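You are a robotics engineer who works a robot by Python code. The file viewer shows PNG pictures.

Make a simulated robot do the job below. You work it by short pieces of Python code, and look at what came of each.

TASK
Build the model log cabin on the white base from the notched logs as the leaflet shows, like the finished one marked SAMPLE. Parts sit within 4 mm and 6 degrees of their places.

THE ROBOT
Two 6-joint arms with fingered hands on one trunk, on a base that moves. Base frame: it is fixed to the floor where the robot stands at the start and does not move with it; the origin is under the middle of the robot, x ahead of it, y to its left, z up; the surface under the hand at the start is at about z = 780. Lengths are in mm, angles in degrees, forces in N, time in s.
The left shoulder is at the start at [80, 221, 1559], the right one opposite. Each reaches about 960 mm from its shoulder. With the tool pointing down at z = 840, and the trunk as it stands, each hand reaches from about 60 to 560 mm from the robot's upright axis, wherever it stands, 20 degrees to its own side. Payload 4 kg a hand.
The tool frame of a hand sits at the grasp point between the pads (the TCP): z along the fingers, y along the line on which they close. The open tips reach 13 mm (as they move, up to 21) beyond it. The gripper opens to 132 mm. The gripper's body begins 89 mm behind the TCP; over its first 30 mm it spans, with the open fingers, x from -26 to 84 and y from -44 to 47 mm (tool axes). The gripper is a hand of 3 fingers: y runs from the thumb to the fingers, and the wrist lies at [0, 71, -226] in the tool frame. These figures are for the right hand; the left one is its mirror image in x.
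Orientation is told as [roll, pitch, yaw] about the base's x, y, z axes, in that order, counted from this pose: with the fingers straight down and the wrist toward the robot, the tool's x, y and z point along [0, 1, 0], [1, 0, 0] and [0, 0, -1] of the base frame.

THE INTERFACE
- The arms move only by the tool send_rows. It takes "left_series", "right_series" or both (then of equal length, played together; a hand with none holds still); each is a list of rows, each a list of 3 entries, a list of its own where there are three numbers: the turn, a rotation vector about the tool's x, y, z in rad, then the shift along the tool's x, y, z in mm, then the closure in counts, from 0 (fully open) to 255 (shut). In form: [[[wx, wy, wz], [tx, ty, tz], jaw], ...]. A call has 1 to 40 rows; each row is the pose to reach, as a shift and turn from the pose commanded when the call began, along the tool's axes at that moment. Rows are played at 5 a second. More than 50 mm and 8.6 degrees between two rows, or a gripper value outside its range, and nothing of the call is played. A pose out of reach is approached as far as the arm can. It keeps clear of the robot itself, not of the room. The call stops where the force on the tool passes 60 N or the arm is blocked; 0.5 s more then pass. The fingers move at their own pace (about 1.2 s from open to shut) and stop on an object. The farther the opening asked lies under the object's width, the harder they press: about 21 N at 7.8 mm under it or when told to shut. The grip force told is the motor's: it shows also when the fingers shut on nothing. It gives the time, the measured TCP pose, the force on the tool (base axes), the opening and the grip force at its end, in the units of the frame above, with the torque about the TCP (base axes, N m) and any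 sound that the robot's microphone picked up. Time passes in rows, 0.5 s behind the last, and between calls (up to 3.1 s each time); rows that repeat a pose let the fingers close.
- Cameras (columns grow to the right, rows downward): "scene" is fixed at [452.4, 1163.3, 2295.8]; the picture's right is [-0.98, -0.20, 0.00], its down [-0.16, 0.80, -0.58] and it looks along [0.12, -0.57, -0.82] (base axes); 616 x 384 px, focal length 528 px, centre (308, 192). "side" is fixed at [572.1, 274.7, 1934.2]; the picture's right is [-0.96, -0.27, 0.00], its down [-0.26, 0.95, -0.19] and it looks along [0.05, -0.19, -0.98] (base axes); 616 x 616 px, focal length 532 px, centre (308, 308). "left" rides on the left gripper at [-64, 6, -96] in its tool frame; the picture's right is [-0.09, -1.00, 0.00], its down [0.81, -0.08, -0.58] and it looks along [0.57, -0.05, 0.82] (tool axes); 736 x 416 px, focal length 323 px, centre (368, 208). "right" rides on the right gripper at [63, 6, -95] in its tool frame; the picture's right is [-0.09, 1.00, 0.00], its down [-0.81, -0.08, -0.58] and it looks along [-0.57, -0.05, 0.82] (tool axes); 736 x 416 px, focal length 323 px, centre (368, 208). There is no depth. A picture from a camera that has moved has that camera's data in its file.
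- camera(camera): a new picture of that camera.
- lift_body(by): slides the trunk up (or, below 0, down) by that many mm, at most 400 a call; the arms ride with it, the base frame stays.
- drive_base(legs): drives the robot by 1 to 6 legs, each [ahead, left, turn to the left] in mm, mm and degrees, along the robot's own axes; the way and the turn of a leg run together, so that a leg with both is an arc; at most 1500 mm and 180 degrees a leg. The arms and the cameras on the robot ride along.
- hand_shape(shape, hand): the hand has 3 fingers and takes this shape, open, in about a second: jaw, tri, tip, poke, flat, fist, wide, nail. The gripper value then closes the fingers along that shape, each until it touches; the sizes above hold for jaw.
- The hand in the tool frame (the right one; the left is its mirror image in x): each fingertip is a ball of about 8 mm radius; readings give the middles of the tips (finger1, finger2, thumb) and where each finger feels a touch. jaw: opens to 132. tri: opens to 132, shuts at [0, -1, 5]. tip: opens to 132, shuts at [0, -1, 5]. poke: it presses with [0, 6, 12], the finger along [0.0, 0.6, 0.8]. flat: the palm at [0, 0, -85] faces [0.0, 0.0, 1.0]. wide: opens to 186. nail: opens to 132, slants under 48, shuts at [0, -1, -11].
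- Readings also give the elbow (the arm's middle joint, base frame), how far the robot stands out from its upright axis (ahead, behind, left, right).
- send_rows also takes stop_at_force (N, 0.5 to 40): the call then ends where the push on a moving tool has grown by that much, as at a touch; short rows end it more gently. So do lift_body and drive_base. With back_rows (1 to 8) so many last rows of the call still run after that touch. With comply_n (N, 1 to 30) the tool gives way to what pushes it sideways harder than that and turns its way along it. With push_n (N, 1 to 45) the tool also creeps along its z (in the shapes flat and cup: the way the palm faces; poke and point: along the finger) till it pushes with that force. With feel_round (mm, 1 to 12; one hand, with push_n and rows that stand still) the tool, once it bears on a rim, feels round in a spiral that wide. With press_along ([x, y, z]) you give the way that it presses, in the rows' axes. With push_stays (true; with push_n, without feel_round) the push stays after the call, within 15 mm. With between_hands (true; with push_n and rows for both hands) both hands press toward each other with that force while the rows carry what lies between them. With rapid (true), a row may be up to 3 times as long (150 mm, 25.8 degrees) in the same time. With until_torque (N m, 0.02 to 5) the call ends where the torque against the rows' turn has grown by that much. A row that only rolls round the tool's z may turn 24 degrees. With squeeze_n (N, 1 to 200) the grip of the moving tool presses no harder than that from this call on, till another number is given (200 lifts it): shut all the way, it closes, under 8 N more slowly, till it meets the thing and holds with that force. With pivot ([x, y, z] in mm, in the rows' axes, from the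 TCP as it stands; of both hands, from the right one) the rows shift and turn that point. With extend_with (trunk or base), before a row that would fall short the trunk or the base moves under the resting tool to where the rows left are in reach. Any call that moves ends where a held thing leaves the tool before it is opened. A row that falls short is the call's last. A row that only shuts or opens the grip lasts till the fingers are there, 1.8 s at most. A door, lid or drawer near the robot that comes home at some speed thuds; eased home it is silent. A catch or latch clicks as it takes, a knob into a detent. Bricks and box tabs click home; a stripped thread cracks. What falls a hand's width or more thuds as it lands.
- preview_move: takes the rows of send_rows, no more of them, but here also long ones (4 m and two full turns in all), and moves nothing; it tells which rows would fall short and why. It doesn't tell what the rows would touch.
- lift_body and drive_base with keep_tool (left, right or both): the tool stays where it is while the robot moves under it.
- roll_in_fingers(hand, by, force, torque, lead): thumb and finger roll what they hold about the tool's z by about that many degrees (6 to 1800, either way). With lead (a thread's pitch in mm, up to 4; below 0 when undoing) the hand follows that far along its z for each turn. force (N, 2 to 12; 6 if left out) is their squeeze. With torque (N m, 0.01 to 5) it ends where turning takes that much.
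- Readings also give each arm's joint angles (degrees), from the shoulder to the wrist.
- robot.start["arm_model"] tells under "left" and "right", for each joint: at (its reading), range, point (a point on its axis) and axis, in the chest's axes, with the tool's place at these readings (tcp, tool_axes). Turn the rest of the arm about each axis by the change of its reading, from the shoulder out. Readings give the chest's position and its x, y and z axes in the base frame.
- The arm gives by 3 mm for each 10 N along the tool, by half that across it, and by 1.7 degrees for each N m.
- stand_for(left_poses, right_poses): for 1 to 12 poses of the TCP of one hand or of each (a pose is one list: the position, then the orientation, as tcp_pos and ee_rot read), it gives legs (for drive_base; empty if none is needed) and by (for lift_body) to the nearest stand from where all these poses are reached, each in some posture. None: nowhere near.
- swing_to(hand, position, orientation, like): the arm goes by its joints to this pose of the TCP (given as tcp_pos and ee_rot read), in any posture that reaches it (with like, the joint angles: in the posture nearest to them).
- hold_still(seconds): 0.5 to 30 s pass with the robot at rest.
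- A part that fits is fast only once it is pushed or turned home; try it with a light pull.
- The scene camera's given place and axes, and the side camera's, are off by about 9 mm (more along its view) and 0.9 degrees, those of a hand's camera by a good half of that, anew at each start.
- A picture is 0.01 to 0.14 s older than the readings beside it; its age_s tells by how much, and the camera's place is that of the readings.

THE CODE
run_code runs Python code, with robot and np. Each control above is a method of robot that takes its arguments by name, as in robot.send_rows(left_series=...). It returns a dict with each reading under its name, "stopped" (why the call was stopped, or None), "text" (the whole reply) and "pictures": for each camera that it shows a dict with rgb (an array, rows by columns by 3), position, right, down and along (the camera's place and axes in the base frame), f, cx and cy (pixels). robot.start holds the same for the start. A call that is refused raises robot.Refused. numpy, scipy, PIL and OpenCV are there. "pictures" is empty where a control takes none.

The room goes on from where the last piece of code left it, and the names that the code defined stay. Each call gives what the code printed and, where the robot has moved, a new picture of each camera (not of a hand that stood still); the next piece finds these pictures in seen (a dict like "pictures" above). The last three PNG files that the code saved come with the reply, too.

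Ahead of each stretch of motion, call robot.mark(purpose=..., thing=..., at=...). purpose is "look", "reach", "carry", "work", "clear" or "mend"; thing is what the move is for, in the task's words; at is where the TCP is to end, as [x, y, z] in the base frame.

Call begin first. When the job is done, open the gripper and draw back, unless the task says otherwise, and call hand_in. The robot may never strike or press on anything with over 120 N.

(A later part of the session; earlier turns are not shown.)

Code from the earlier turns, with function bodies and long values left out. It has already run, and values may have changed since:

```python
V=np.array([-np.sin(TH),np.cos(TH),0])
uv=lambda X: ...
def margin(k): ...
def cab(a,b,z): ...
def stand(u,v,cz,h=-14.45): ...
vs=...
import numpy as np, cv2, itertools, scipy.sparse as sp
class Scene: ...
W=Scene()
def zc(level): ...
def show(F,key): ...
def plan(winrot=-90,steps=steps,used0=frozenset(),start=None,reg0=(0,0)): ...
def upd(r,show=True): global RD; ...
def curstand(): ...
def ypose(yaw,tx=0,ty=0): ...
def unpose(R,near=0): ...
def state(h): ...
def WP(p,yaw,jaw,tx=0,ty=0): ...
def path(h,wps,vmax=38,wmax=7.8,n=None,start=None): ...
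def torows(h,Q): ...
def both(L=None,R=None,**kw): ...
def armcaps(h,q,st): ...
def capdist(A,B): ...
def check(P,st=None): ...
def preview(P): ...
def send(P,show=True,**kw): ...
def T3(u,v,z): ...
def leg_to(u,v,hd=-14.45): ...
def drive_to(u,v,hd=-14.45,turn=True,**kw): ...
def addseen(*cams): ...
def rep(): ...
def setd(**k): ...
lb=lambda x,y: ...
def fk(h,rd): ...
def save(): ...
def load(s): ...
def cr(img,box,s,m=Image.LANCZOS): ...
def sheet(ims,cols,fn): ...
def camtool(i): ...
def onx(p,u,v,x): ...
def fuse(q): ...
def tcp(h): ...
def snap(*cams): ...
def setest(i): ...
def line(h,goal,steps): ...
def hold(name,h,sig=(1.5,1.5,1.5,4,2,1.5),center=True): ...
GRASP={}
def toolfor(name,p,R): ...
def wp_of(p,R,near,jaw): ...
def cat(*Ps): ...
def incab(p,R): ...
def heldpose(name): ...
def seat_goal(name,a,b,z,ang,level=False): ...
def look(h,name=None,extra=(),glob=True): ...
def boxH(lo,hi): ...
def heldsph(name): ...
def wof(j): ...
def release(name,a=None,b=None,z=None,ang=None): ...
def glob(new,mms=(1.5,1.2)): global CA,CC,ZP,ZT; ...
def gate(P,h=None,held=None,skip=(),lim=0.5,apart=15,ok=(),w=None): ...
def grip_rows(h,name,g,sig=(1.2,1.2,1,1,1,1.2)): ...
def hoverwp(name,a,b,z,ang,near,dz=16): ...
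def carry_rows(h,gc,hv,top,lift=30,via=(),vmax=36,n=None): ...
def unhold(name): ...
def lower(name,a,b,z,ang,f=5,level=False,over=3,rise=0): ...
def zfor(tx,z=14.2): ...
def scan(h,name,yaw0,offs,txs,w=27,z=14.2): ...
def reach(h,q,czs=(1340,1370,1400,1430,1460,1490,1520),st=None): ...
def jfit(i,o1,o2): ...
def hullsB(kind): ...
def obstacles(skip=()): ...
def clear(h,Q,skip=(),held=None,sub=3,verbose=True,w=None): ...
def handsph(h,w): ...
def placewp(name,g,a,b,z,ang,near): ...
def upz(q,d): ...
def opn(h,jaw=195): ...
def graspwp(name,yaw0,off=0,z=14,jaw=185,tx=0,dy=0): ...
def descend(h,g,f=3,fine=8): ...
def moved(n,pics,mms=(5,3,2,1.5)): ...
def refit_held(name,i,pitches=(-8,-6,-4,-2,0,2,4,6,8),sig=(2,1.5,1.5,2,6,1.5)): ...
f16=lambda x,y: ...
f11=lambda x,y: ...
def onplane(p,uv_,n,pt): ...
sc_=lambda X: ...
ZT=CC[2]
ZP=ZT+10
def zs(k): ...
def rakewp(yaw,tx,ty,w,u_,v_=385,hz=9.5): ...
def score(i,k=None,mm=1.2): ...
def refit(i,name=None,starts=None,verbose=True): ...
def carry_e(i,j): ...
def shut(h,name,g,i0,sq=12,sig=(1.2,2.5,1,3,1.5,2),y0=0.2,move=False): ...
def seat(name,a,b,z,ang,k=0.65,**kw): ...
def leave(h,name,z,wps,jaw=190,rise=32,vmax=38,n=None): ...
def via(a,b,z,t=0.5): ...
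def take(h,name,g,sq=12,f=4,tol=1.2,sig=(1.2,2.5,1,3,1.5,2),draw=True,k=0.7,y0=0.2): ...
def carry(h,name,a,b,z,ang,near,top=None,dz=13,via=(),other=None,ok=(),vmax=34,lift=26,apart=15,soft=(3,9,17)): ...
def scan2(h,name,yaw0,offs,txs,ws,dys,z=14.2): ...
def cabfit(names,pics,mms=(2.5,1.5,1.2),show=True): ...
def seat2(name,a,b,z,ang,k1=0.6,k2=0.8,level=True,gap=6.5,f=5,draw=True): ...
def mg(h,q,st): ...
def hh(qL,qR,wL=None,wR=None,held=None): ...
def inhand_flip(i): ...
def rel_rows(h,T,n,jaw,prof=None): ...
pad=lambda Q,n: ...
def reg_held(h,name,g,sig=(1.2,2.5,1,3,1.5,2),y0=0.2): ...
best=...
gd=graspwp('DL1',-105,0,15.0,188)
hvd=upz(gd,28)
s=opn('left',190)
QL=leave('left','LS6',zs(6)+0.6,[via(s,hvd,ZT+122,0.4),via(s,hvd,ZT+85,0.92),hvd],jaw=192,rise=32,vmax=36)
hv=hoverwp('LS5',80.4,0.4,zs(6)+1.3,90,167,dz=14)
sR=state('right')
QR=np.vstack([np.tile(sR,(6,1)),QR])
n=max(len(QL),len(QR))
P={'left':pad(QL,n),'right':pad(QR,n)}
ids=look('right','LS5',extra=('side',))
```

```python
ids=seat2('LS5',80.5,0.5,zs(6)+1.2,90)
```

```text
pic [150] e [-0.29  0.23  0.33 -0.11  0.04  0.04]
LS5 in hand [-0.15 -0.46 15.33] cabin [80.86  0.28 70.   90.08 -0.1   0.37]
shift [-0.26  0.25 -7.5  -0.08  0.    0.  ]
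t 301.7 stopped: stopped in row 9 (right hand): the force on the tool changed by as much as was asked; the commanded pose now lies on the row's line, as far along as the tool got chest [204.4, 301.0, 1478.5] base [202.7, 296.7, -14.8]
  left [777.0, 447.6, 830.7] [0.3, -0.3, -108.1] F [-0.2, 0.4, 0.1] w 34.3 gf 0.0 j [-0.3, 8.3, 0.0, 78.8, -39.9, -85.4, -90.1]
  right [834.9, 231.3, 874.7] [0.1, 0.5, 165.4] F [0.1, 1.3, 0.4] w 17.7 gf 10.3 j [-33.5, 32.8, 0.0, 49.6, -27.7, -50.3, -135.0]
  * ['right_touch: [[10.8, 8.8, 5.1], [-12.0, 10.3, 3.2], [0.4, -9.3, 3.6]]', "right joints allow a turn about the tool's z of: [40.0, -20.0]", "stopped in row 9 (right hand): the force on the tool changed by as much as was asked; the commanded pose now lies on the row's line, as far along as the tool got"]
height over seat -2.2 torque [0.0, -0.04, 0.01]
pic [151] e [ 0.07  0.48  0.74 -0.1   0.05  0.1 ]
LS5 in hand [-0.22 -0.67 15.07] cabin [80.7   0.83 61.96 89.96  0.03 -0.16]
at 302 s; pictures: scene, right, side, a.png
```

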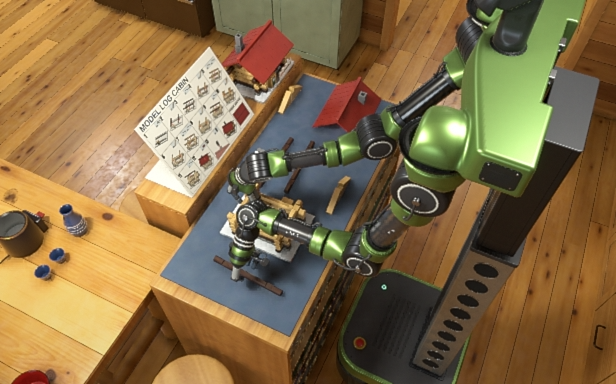

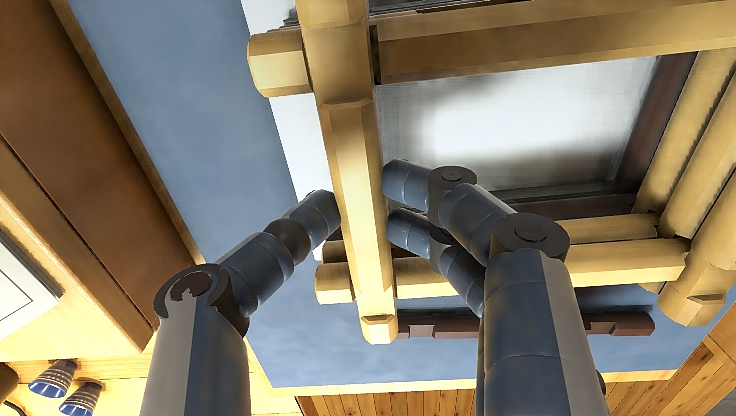

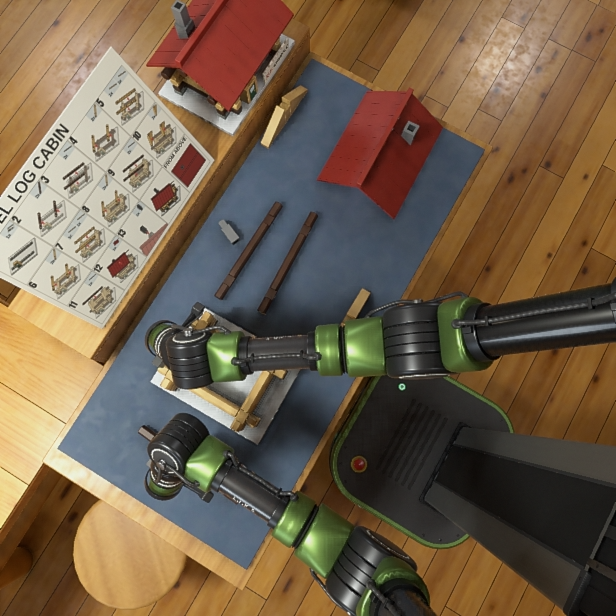

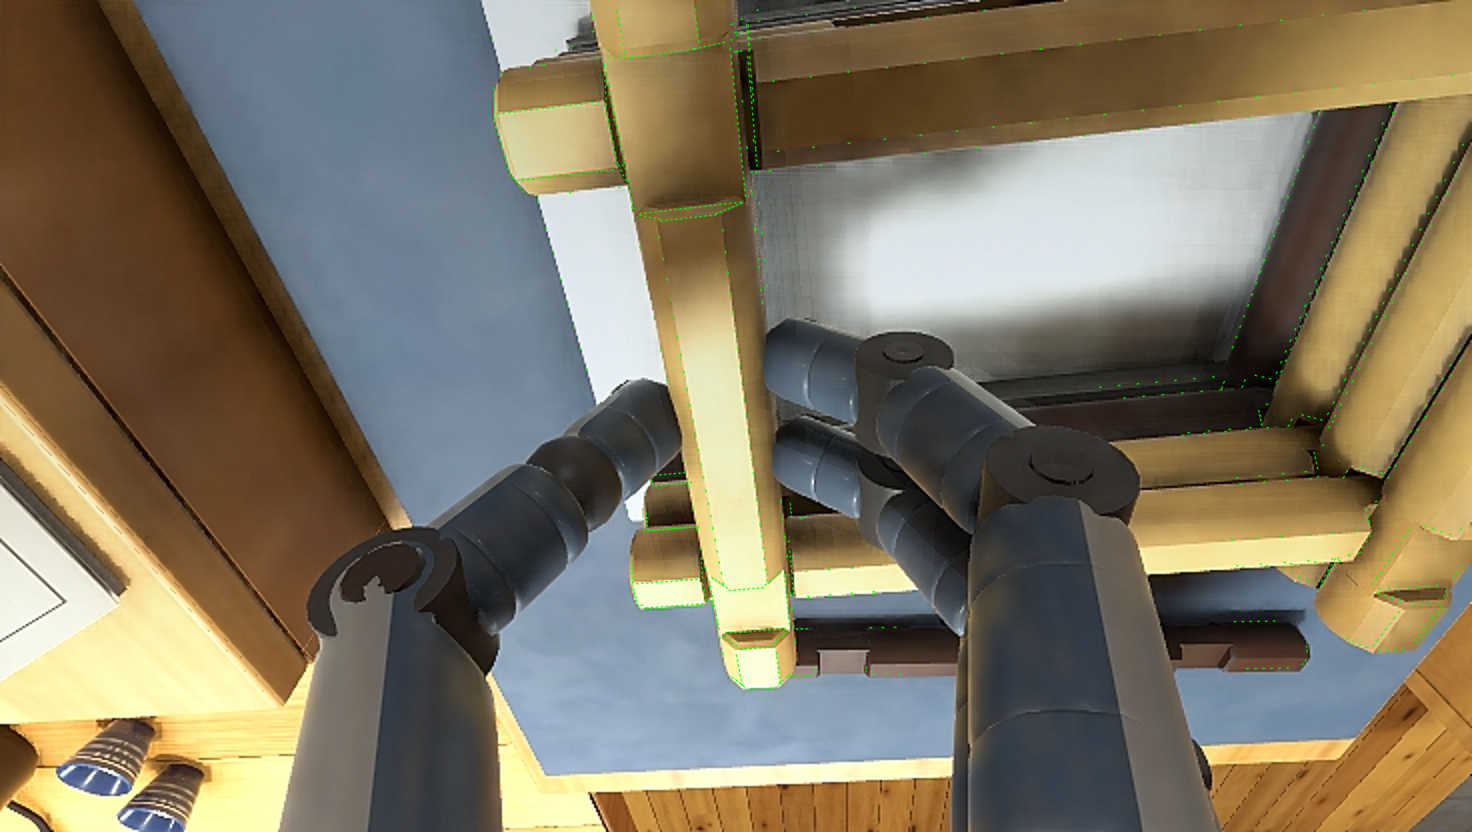

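```python
idl=look('left');moved('DL1',idl,mms=(2,1.2));setest(idl[0]);gd=graspwp('DL1',-105,0,15.2,188)
sL=state('left');g2=gd.copy();g2[:2]=sL[:2]+0.7*(gd[:2]-sL[:2]);L0=descend('left',g2);print((gd-sL).round(1))
ge=graspwp('DL2',167,25,15.0,188);hv=upz(ge,28);s=opn('right',190);scan2('right','DL2',167,[25],[0],[35],[0],z=15)
QR=leave('right','LS5',zs(6)+0.8,[via(s,hv,ZT+125,0.45),via(s,hv,ZT+85,0.93),hv],jaw=192,rise=32,vmax=34)
QL=np.vstack([np.tile(sL,(len(QR)-len(L0),1)),L0]);P={'left':QL,'right':QR};gate(P,ok=('LS5',));preview(P)
robot.mark(purpose='reach',thing='two dark long logs (step 9)',at=[float(x) for x in ge[:3]])
r=send(P);idl=look('left');print('left to go',(gd-state('left')).round(1))
ids=look('right',extra=('side',));moved('DL2',ids[:1],mms=(2,1.2));moved('DL3',ids[:1],mms=(2,1.2));setest(ids[0]);W.draw(ids[0],None,2,'a.png')
ge=graspwp('DL2',167,25,15.0,188);print((ge-state('right')).round(1))
```

```text
pic [152] e [-1.47  0.15  1.25 -0.02  0.01 -0.01]
DL1 moved [-0.2 -0.2  0. ] -0.0
[ -0.2  -1.7 -26.8  -0.1   0.3  -0.4   0. ]
DL2 off 25 tx 0 w 35 dy 0 [('table', 2.1), ('CH', 10.4), ('DL3', 33.2)]
rows 11 arms apart 15 {'left': (np.float64(29.1), 0, 1, [-1.0, 10.0, 73.0, 40.0, -82.0, 87.0]), 'right': (np.float64(7.2), 9, 7, [10.0, 22.0, 60.0, -10.0, -43.0, -165.0])}
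clear [('table', 2.3, 10.0), ('DL1', 6.4, 10.0)]
clear [('LS5', 5.2, 0.0), ('LS3', 12.7, 0.0), ('DL2', 20.0, 10.0), ('CH', 20.8, 10.0), ('LL2', 26.1, 0.0), ('LW2', 26.2, 0.0), ('LS1', 28.1, 0.0)]
every row is in reach
left fingertips at the last pose, as now bent (base frame): [[757.0, 426.0, 799.0], [780.0, 417.0, 798.0], [784.0, 470.0, 800.0]]
right fingertips at the last pose, as now bent (base frame): [[781.0, -2.0, 827.0], [786.0, 22.0, 828.0], [815.0, 1.0, 828.0]]
t 306.0 stopped: None chest [205.9, 298.6, 1478.3] base [202.7, 296.7, -14.8]
  left [776.8, 446.8, 802.7] [0.0, 0.0, -108.1] F [-0.4, 0.2, 0.6] w 34.3 gf 0.0 j [-0.6, 9.4, 0.0, 72.7, -40.6, -82.1, -86.9]
  right [798.8, 5.3, 831.6] [0.2, 0.0, 165.0] F [0.3, 0.6, 0.7] w 33.2 gf 0.0 j [-10.2, 21.5, 0.0, 60.5, -10.2, -42.8, -164.6]
  * ["left joints allow a turn about the tool's z of: [70.0, -270.0]", "right joints allow a turn about the tool's z of: [80.0, 0.0]"]
pic [153] e [-0.97 -0.68  0.88 -0.02  0.01  0.  ]
left to go [-0.2 -0.5  0.4 -0.2 -0.1  0.   0. ]
pic [154, 155] e [-0.43  0.08  0.6  -0.01 -0.07  0.01]
DL2 moved [0.3 0.2 0. ] 0.0
DL3 moved [-0.2  0.   0. ] -0.0
[  0.7   1.3 -28.5  -0.3   0.   -0.2   0. ]
at 306 s; pictures: scene, right, left, side, a.png
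```

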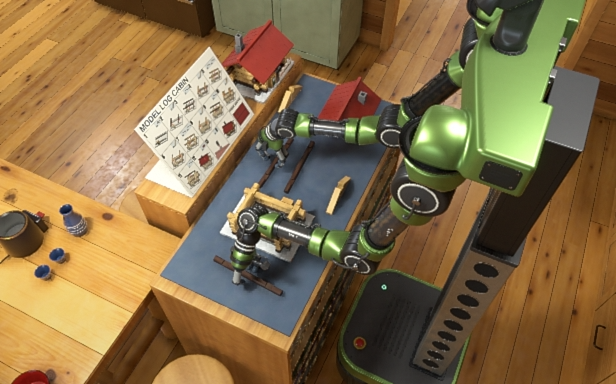

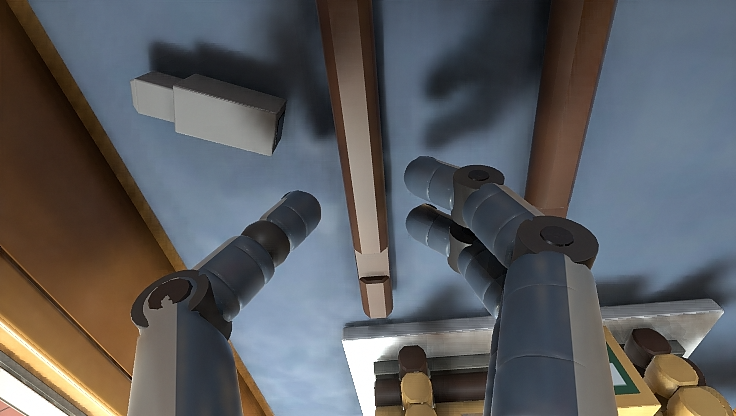

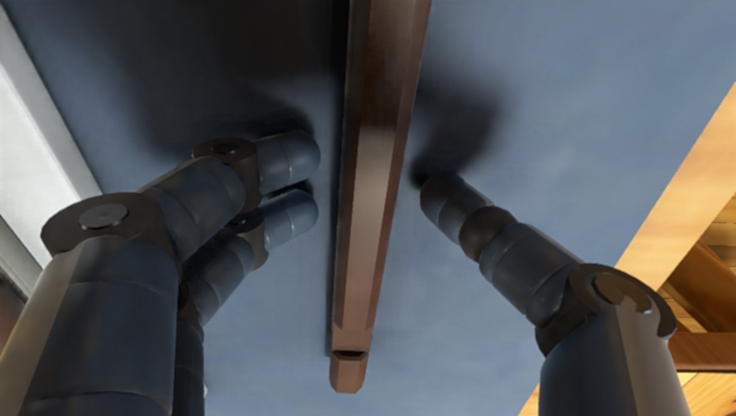

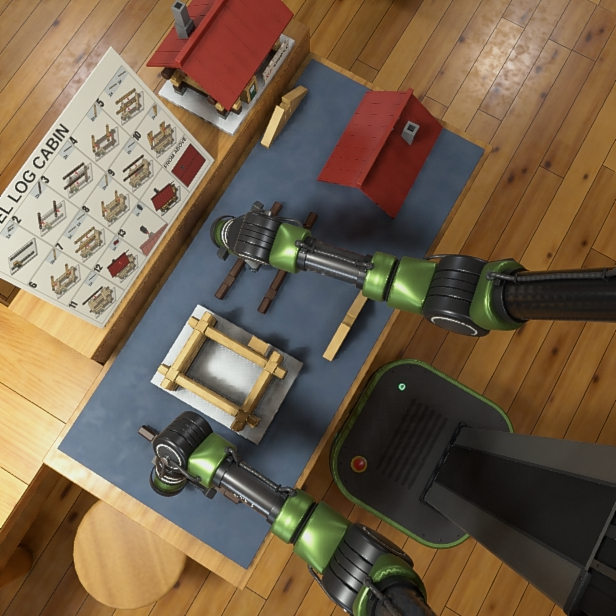

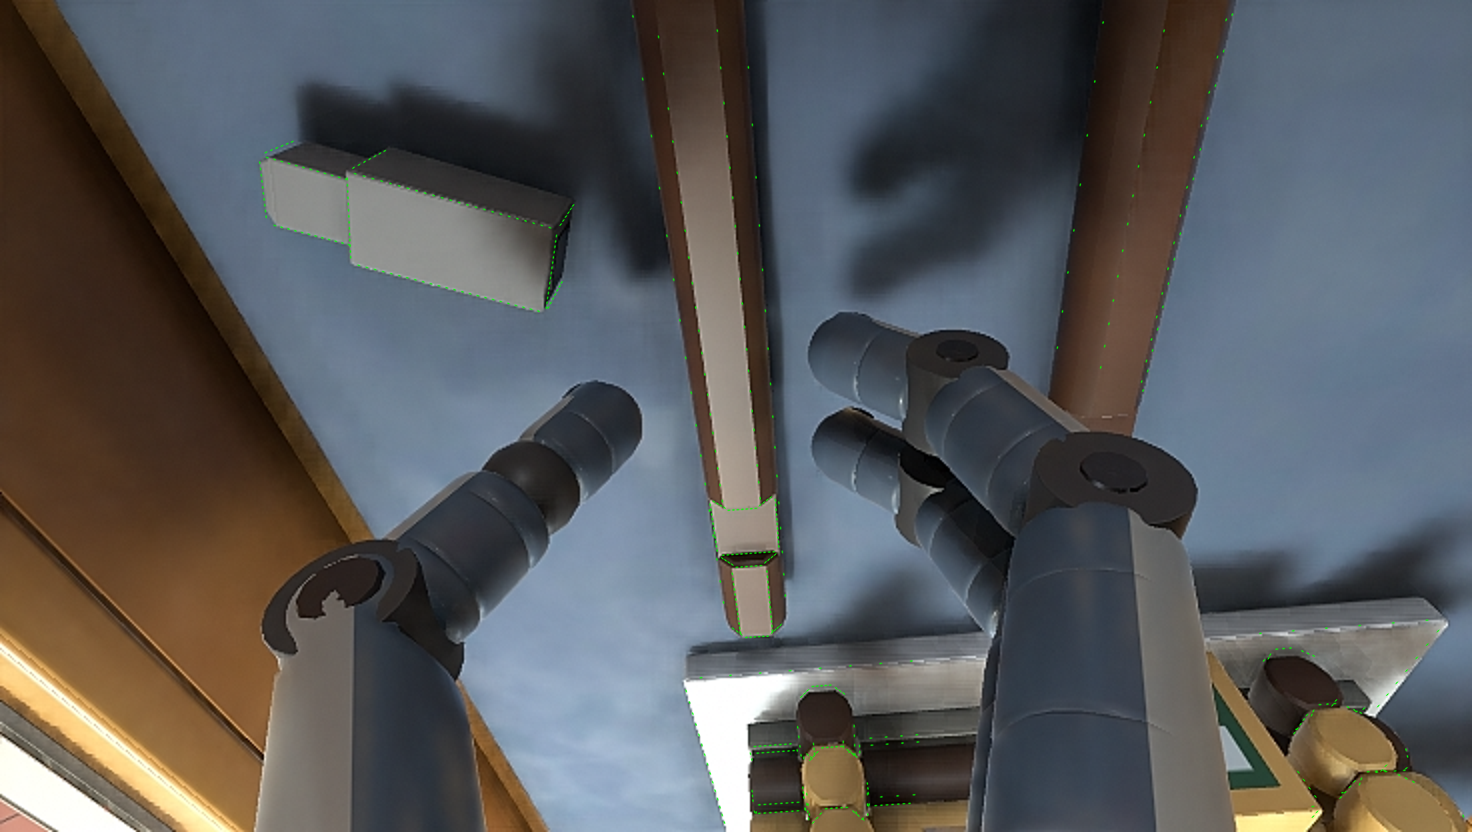

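```python
s=state('right');g2=ge.copy();g2[:2]=s[:2]+0.7*(ge[:2]-s[:2]);Q=descend('right',g2);clear('right',Q)
r=send({'right':Q},stop_at_force=4);idr=look('right');idl=look('left');d=ge-state('right');print(d.round(1))
if abs(d[2])<1.6 and np.hypot(*d[:2])<2.5:
    GRASP['left']=tcp('left');GRASP['right']=tcp('right')
    r=send({'left':opn('left',255)[None],'right':opn('right',255)[None]},squeeze_n=9)
    idl=reg_held('left','DL1',gd);idr=reg_held('right','DL2',ge)
W.draw(idl[0],None,2,'a.png');W.draw(idr[0],None,2,'b.png')
```

```text
clear [('table', 2.1, 9.0), ('DL2', 6.8, 8.3), ('CH', 10.2, 9.0), ('DL3', 33.6, 9.0)]
t 308.5 stopped: None chest [205.8, 298.6, 1478.3] base [202.7, 296.7, -14.8]
  left [776.8, 446.8, 802.8] [0.0, 0.0, -108.1] F [0.1, -0.2, 0.3] w 34.3 gf 0.2 j [-0.6, 9.4, 0.0, 72.7, -40.6, -82.1, -86.9]
  right [798.2, 6.4, 803.1] [0.3, 0.0, 164.5] F [0.3, 0.1, -0.7] w 33.2 gf 0.0 j [-10.4, 23.5, 0.0, 52.3, -12.3, -37.0, -161.7]
  * ["right joints allow a turn about the tool's z of: [60.0, 0.0]"]
pic [156] e [ 0.47 -0.11  0.33 -0.09  0.    0.06]
pic [157] e [-0.97 -0.67  0.88 -0.02  0.01  0.01]
[ 0.6  0.3  0.5  0.2 -0.  -0.4  0. ]
t 310.1 stopped: None chest [206.0, 298.5, 1478.3] base [202.7, 296.7, -14.8]
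  left [776.9, 446.8, 802.6] [0.0, 0.0, -108.1] F [0.1, -0.3, -0.4] w 16.0 gf 9.2 j [-0.6, 9.4, 0.0, 72.7, -40.6, -82.0, -86.9]
  right [798.4, 6.3, 803.1] [0.3, 0.0, 164.5] F [-0.7, -0.1, 0.2] w 16.3 gf 9.3 j [-10.3, 23.5, 0.0, 52.4, -12.3, -37.0, -161.8]
  * ['left_mean force: [-0.1, 0.1, 0.18]', 'left_touch: [[-11.7, 10.9, 5.3], [11.2, 11.7, 5.1], [0.0, -9.2, 4.4]]', 'right_mean force: [0.17, 0.0, 0.14]', 'right_touch: [[12.4, 11.1, 5.1], [-11.4, 9.5, 4.5], [-0.6, -9.1, 3.8]]', "left joints allow a turn about the tool's z of: [70.0, -270.0]", "right joints allow a turn about the tool's z of: [60.0, 0.0]"]
DL1 in hand [0.3  1.01 4.61] cabin [-26.88 194.94  -9.46 175.65  -0.25  -1.7 ] score 57
DL2 in hand [24.29  0.59  4.68] cabin [  95.39 -250.82   -9.57   87.58   -0.12   -2.32] score 65
at 310 s; pictures: scene, right, left, side, a.png, b.png
```

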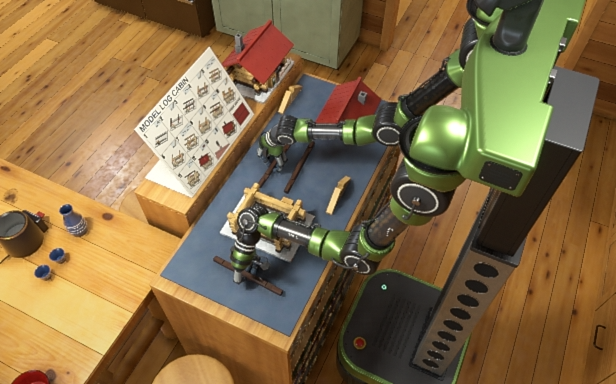

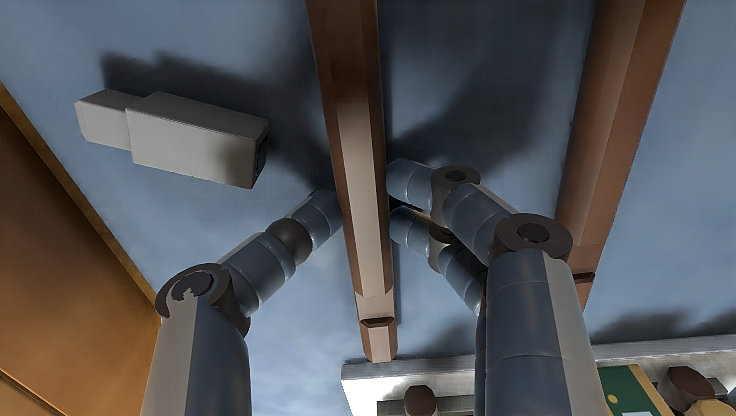

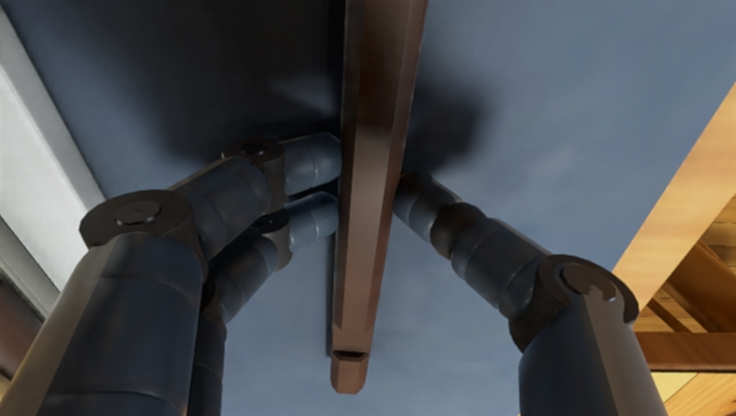

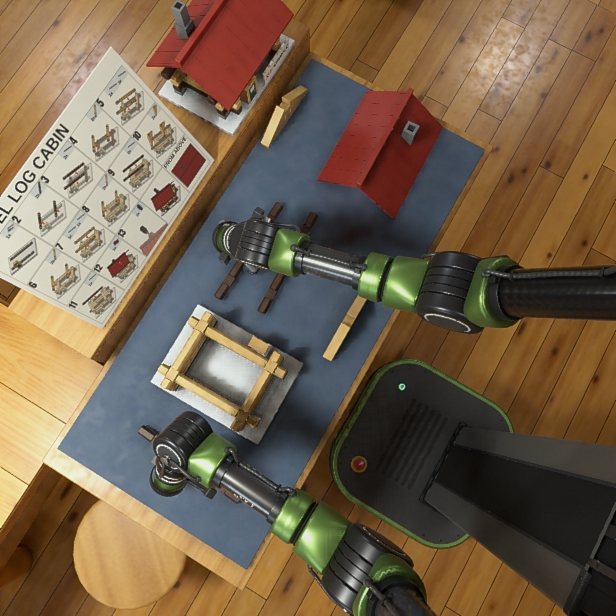

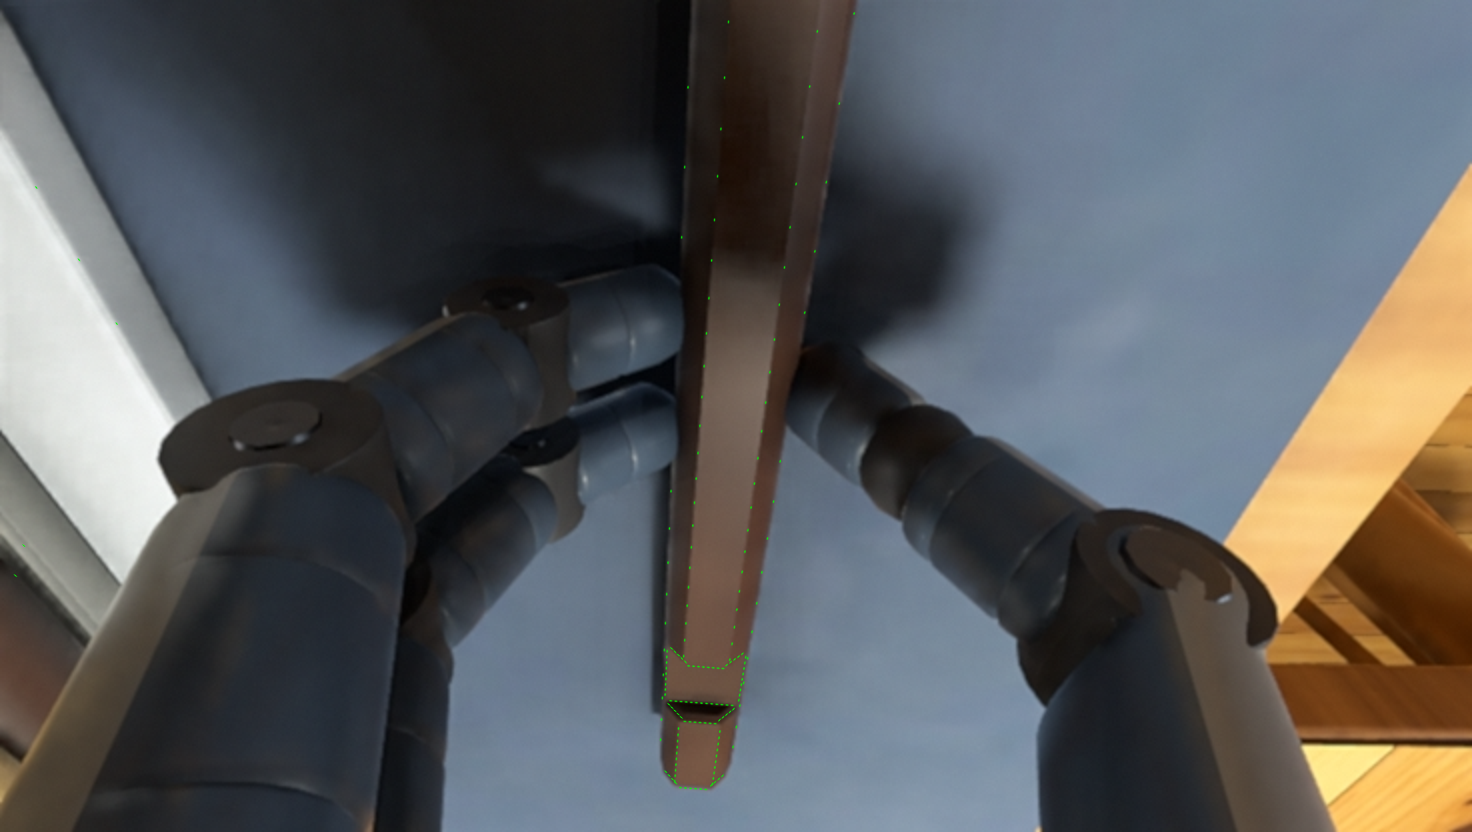

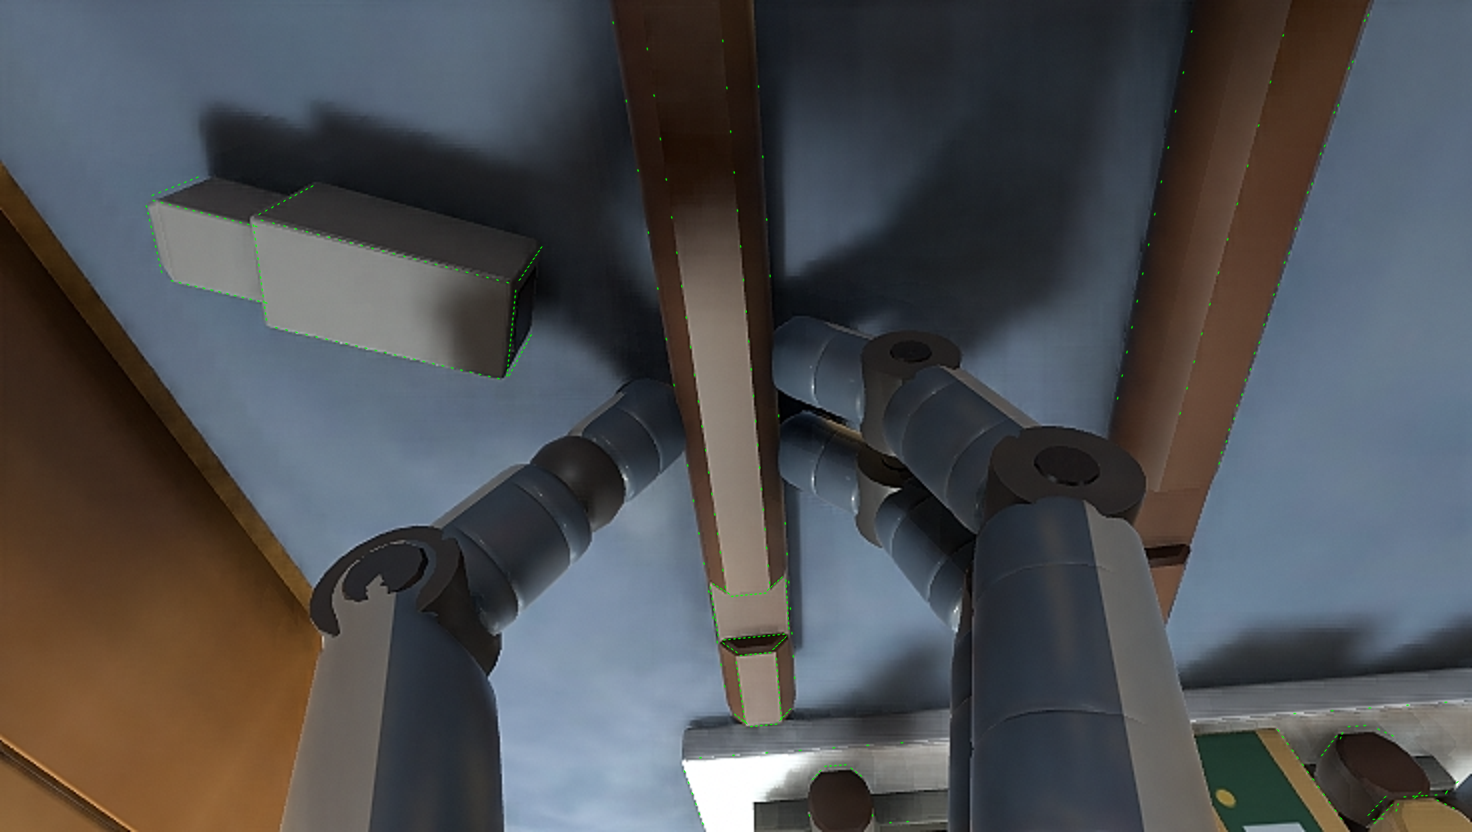

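```python
import inspect
print(state('left').round(1),state('right').round(1))
A9,BB9,BF9,Z9=0.4,55.6,-54.4,zs(7)+0.7
try:
    P,hv=carry('left','DL1',A9,BB9,Z9,180,-103,dz=14,soft=(3,9,19))
    print(hv.round(1));print(P['left'].round(1))
except Exception as e:
    print('ERR',e)
```

```text
[ 776.3  446.   803.7 -108.1    0.1   -0.   255. ] [798.7   6.7 803.6 164.6   0.    0.2 255. ]
rows 11 arms apart 113 {'left': (np.float64(7.4), 9, 6, [-16.0, 16.0, 80.0, 38.0, -105.0, 80.0])}
clear [('*table', 2.5, 0.0), ('table', 4.7, 0.0), ('*LS6', 8.1, 10.0), ('*LS5', 8.3, 10.0), ('*LL2', 14.3, 10.0), ('LL2', 18.6, 10.0), ('*LS3', 25.8, 10.0)]
[ 770.5  304.6  899.2 -103.7   -1.6    0.2  255. ]
[[ 776.3  446.   806.7 -108.1    0.1   -0.   255. ]
 [ 776.3  446.   812.7 -108.1    0.1   -0.   255. ]
 [ 776.3  446.   822.7 -108.1    0.1   -0.   255. ]
 [ 776.3  446.   839.4 -108.1    0.1   -0.   255. ]
 [ 776.1  440.5  872.  -107.9    0.    -0.   255. ]
 [ 775.4  422.9  900.3 -107.4   -0.2    0.   255. ]
 [ 774.4  398.4  922.8 -106.6   -0.5    0.1  255. ]
 [ 773.1  366.9  931.  -105.7   -0.9    0.1  255. ]
 [ 771.7  333.7  927.7 -104.6   -1.3    0.2  255. ]
 [ 770.5  304.6  915.9 -103.7   -1.6    0.2  255. ]
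 [ 770.5  304.6  899.2 -103.7   -1.6    0.2  255. ]]
at 310 s; pictures: none, as the robot has not moved
```

```python
robot.mark(purpose='carry',thing='dark long log (back wall)',at=[float(x) for x in upz(hv,-14)[:3]])
r=send(P)
ids=look('left','DL1');W.draw(ids[0],None,2,'a.png')
```

```text
t 312.8 stopped: None chest [206.2, 298.3, 1478.3] base [202.7, 296.7, -14.8]
  left [770.5, 304.0, 899.7] [-0.1, -1.7, -103.8] F [-0.1, 0.2, -0.1] w 15.9 gf 8.8 j [-16.3, 16.5, 0.0, 79.6, -38.0, -105.4, -80.0]
  right [798.4, 6.2, 803.1] [0.3, 0.0, 164.5] F [0.4, 0.1, 0.1] w 16.3 gf 8.8 j [-10.3, 23.5, 0.0, 52.5, -12.3, -37.0, -161.8]
  * ['left_touch: [[-11.7, 11.4, 5.3], [10.5, 11.4, 4.9], [0.3, -9.4, 4.3]]', 'right_touch: [[12.1, 11.0, 5.1], [-11.4, 10.9, 5.5], [-0.6, -8.5, 5.2]]', "left joints allow a turn about the tool's z of: [90.0, -20.0]"]
pic [160] e [-0.39 -0.29  0.26  0.08 -0.04 -0.11]
DL1 in hand [-0.3   0.33 14.85] cabin [  -0.21   54.89   85.99 -179.99   -0.21   -0.84]
at 313 s; pictures: scene, left, side, a.png
```

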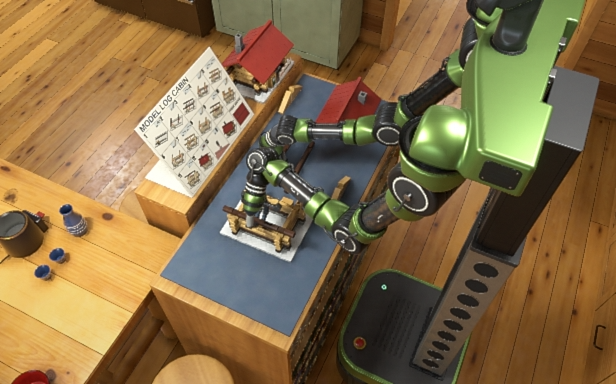

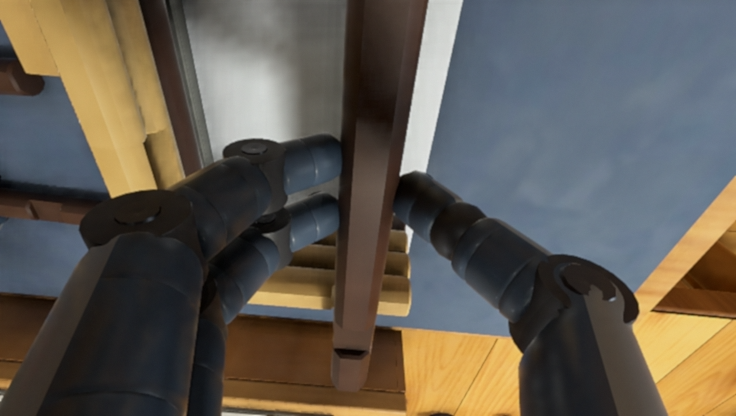

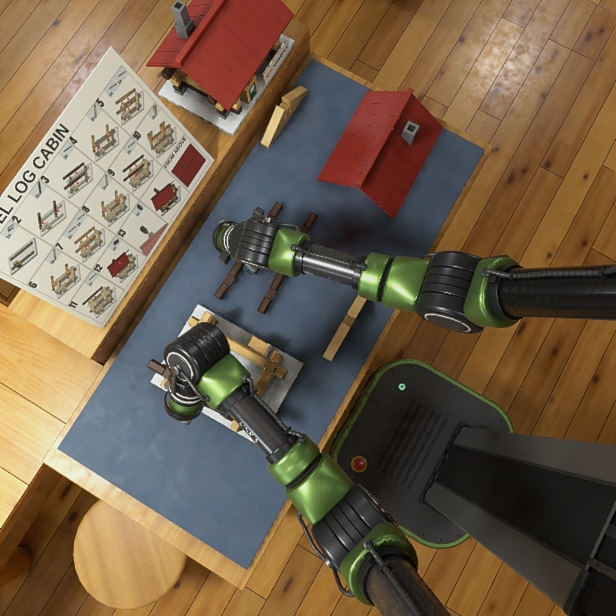

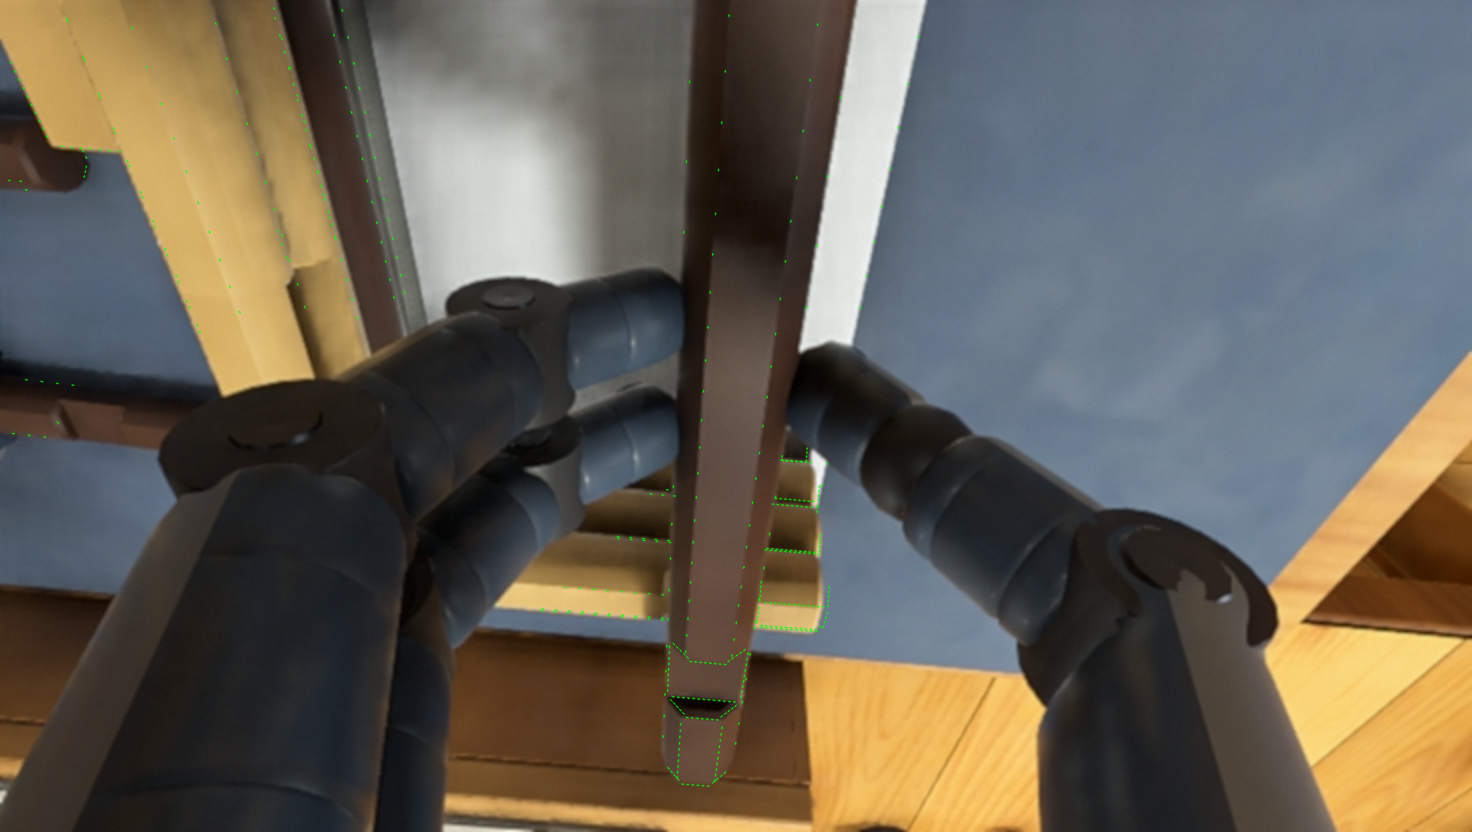

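```python
ids=seat2('DL1',A9,BB9,Z9,180)
```

```text
pic [161] e [-0.06 -0.45  0.32  0.11 -0.04 -0.12]
DL1 in hand [-0.48  0.13 14.88] cabin [   0.12   54.87   77.91 -179.7     0.71    0.5 ]
shift [ 0.4   0.46 -5.9  -0.3   0.    0.  ]
t 315.8 stopped: stopped in row 7 (left hand): the force on the tool changed by as much as was asked; the commanded pose now lies on the row's line, as far along as the tool got chest [205.9, 299.0, 1478.5] base [202.7, 296.7, -14.8]
  left [771.7, 305.0, 885.7] [0.2, -2.3, -104.2] F [1.1, 0.0, 1.1] w 17.0 gf 9.2 j [-15.8, 16.1, 0.0, 78.1, -37.0, -102.9, -79.3]
  right [798.6, 5.9, 802.9] [0.3, 0.0, 164.5] F [0.4, -0.6, -0.5] w 16.3 gf 8.7 j [-10.3, 23.5, 0.0, 52.4, -12.3, -37.0, -161.8]
  * ['left_touch: [[-11.4, 10.1, 5.1], [11.4, 10.0, 5.0], [-0.4, -10.3, 3.9]]', 'right_touch: [[12.2, 9.7, 3.6], [-10.7, 10.5, 4.9], [-0.1, -10.5, 4.1]]', "left joints allow a turn about the tool's z of: [90.0, -20.0]", "stopped in row 7 (left hand): the force on the tool changed by as much as was asked; the commanded pose now lies on the row's line, as far along as the tool got"]
height over seat -0.3 torque [0.0, -0.02, 0.05]
pic [162] e [-0.06  0.13  0.69 -0.03  0.   -0.01]
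DL1 in hand [-0.49 -0.16 14.9 ] cabin [  0.58  56.63  72.83 179.92   0.77   0.24]
at 316 s; pictures: scene, left, side, a.png
```

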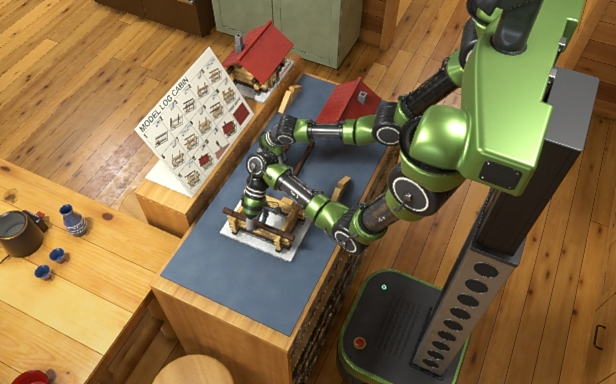

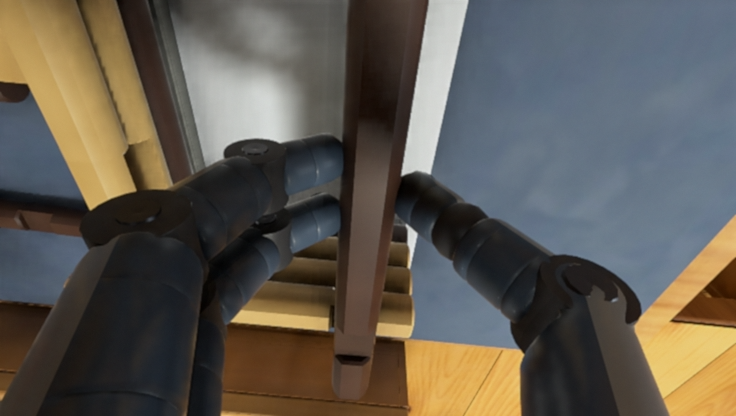

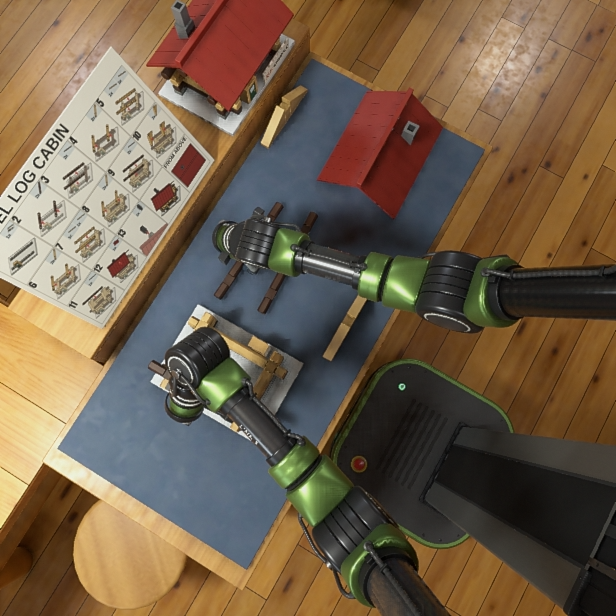

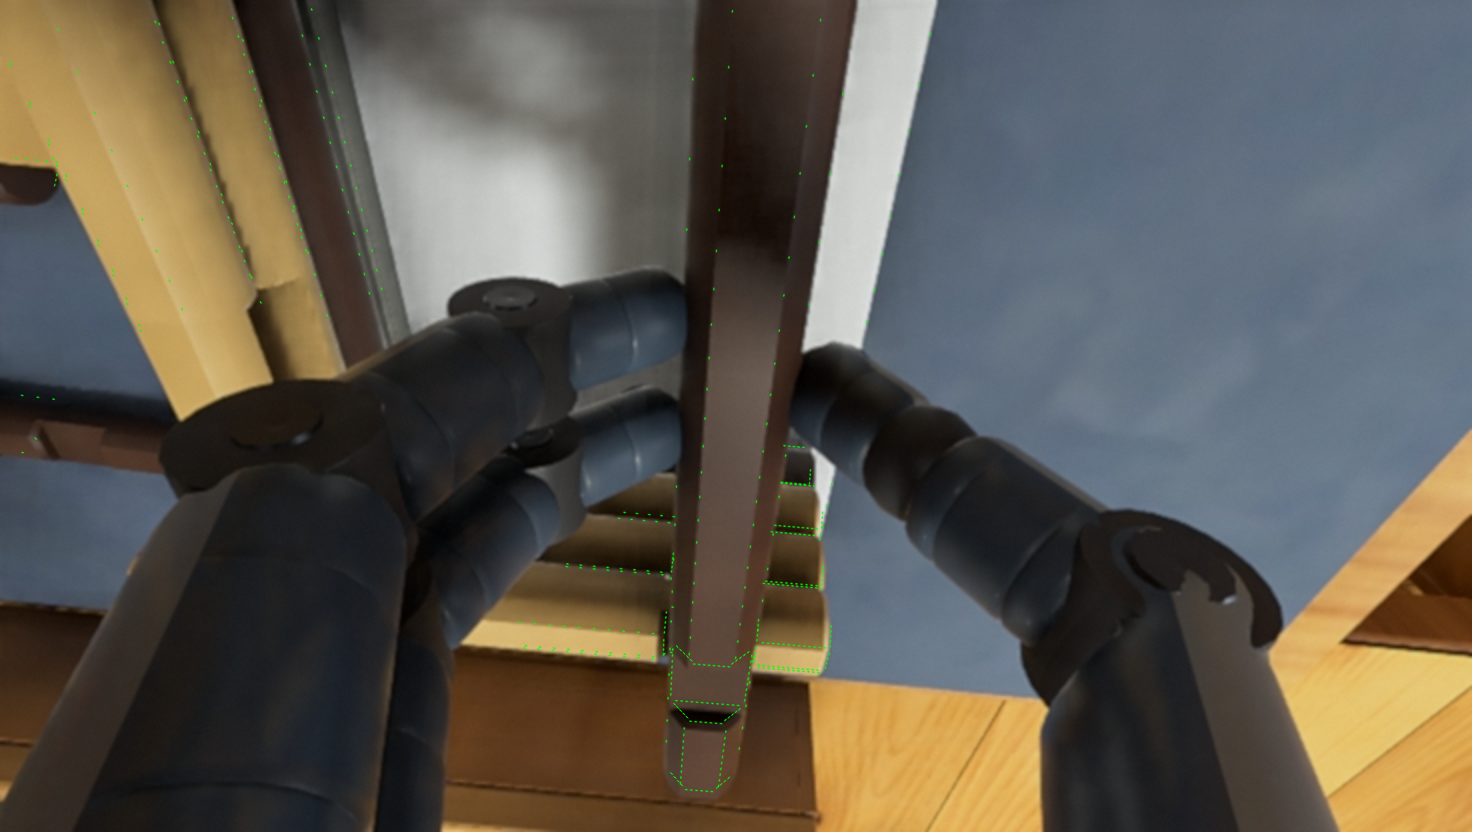

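```python
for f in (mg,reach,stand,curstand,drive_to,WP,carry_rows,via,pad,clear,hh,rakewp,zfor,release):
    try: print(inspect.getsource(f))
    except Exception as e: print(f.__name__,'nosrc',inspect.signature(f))
print(curstand())
for n in ('G1','G2','DL3','ROOF','CH'):
    p,a=W.get(n);print(n,p.round(1),round(a,1),np.round(uv(p),1))
```

```text
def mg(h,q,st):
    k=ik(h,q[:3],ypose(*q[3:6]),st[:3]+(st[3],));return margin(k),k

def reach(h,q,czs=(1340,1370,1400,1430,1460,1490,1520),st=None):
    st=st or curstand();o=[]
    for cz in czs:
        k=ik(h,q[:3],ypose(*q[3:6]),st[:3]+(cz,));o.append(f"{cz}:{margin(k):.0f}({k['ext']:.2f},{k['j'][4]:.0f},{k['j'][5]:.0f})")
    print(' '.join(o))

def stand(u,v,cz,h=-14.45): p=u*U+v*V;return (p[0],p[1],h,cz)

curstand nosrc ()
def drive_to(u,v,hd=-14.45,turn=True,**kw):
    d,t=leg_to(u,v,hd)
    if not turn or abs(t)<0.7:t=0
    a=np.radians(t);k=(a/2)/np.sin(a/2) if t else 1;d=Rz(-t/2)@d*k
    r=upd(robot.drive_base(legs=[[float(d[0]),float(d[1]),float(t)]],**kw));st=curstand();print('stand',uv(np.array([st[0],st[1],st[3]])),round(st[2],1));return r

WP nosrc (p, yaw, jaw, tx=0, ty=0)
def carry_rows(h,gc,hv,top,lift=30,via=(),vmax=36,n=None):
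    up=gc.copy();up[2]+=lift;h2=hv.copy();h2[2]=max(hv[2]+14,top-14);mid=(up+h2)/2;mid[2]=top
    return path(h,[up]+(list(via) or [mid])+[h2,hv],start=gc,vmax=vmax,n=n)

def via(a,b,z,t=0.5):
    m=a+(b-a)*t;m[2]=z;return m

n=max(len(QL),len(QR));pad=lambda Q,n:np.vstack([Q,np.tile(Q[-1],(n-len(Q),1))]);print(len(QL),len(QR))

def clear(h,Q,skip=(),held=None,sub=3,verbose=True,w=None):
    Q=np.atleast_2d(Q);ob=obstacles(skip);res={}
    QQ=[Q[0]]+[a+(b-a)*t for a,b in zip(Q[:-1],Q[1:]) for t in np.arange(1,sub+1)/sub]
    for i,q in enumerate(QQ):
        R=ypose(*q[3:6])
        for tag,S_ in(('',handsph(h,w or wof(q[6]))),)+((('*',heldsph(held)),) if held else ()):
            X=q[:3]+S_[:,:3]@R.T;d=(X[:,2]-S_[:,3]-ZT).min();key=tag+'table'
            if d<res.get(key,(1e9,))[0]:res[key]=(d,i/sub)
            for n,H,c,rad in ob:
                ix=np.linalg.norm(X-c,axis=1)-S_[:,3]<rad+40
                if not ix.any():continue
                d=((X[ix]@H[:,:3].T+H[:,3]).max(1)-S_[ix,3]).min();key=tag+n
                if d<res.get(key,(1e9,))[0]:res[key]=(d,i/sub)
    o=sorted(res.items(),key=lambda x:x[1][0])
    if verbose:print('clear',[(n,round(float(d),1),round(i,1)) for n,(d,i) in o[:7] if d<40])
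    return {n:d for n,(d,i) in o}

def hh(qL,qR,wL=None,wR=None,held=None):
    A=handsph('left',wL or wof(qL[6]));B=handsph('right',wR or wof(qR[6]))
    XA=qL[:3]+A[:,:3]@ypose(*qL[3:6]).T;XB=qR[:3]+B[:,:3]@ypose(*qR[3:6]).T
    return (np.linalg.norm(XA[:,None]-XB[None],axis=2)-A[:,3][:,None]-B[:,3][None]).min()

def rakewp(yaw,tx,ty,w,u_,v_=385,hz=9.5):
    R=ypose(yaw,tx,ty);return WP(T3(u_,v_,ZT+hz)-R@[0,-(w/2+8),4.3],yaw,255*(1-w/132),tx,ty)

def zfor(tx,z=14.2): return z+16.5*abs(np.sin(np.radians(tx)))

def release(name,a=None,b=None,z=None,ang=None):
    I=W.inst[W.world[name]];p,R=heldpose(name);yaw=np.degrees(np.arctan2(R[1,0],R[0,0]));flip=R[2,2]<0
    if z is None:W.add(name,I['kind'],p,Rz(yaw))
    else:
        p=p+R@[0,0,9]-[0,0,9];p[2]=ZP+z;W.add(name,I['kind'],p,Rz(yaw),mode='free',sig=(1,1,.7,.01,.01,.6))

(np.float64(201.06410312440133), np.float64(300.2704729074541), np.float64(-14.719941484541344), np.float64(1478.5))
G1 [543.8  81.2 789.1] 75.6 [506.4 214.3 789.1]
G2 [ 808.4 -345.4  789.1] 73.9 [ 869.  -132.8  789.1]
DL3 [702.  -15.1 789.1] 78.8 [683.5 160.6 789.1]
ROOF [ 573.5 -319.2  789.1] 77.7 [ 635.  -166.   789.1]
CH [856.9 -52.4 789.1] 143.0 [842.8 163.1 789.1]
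at 316 s; pictures: none, as the robot has not moved
```

```python
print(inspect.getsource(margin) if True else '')
def best(h,qs,vs,czs=(1340,1370,1400,1430,1460,1490,1520,1550),u=118):
    out=[]
    for v in vs:
        b=max(((min(mg(h,q,stand(u,v,cz))[0] for q in qs),cz) for cz in czs))
        out.append(f"{v}:{b[0]:.0f}@{b[1]}")
    return ' '.join(out)
vs=(-120,-60,0,60,120,180,240,300,340,400,460,520,580)
def two(q,d=40): return [q,upz(q,d)]
for h,yv,ya in (('right',167,77),('left',-193,-103)):
    print('====',h)
    print('G1 pick ',best(h,two(graspwp('G1',yv,0,41,175)),vs))
    print('G2 pick ',best(h,two(graspwp('G2',yv,0,41,175)),vs))
    for a in(-80,80):print('gable',a,best(h,two(WP(cab(a,0,ZP+82+41),yv-0.4,175),30),vs))
    print('DL3 pick',best(h,two(graspwp('DL3',yv,0,15,190)),vs))
    print('ridge   ',best(h,two(WP(cab(0,0,ZP+124+15),ya-0.4,175),25),vs))
```

```text
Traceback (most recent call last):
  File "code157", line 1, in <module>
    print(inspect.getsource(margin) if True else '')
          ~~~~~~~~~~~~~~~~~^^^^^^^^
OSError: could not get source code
at 316 s; pictures: none, as the robot has not moved
```

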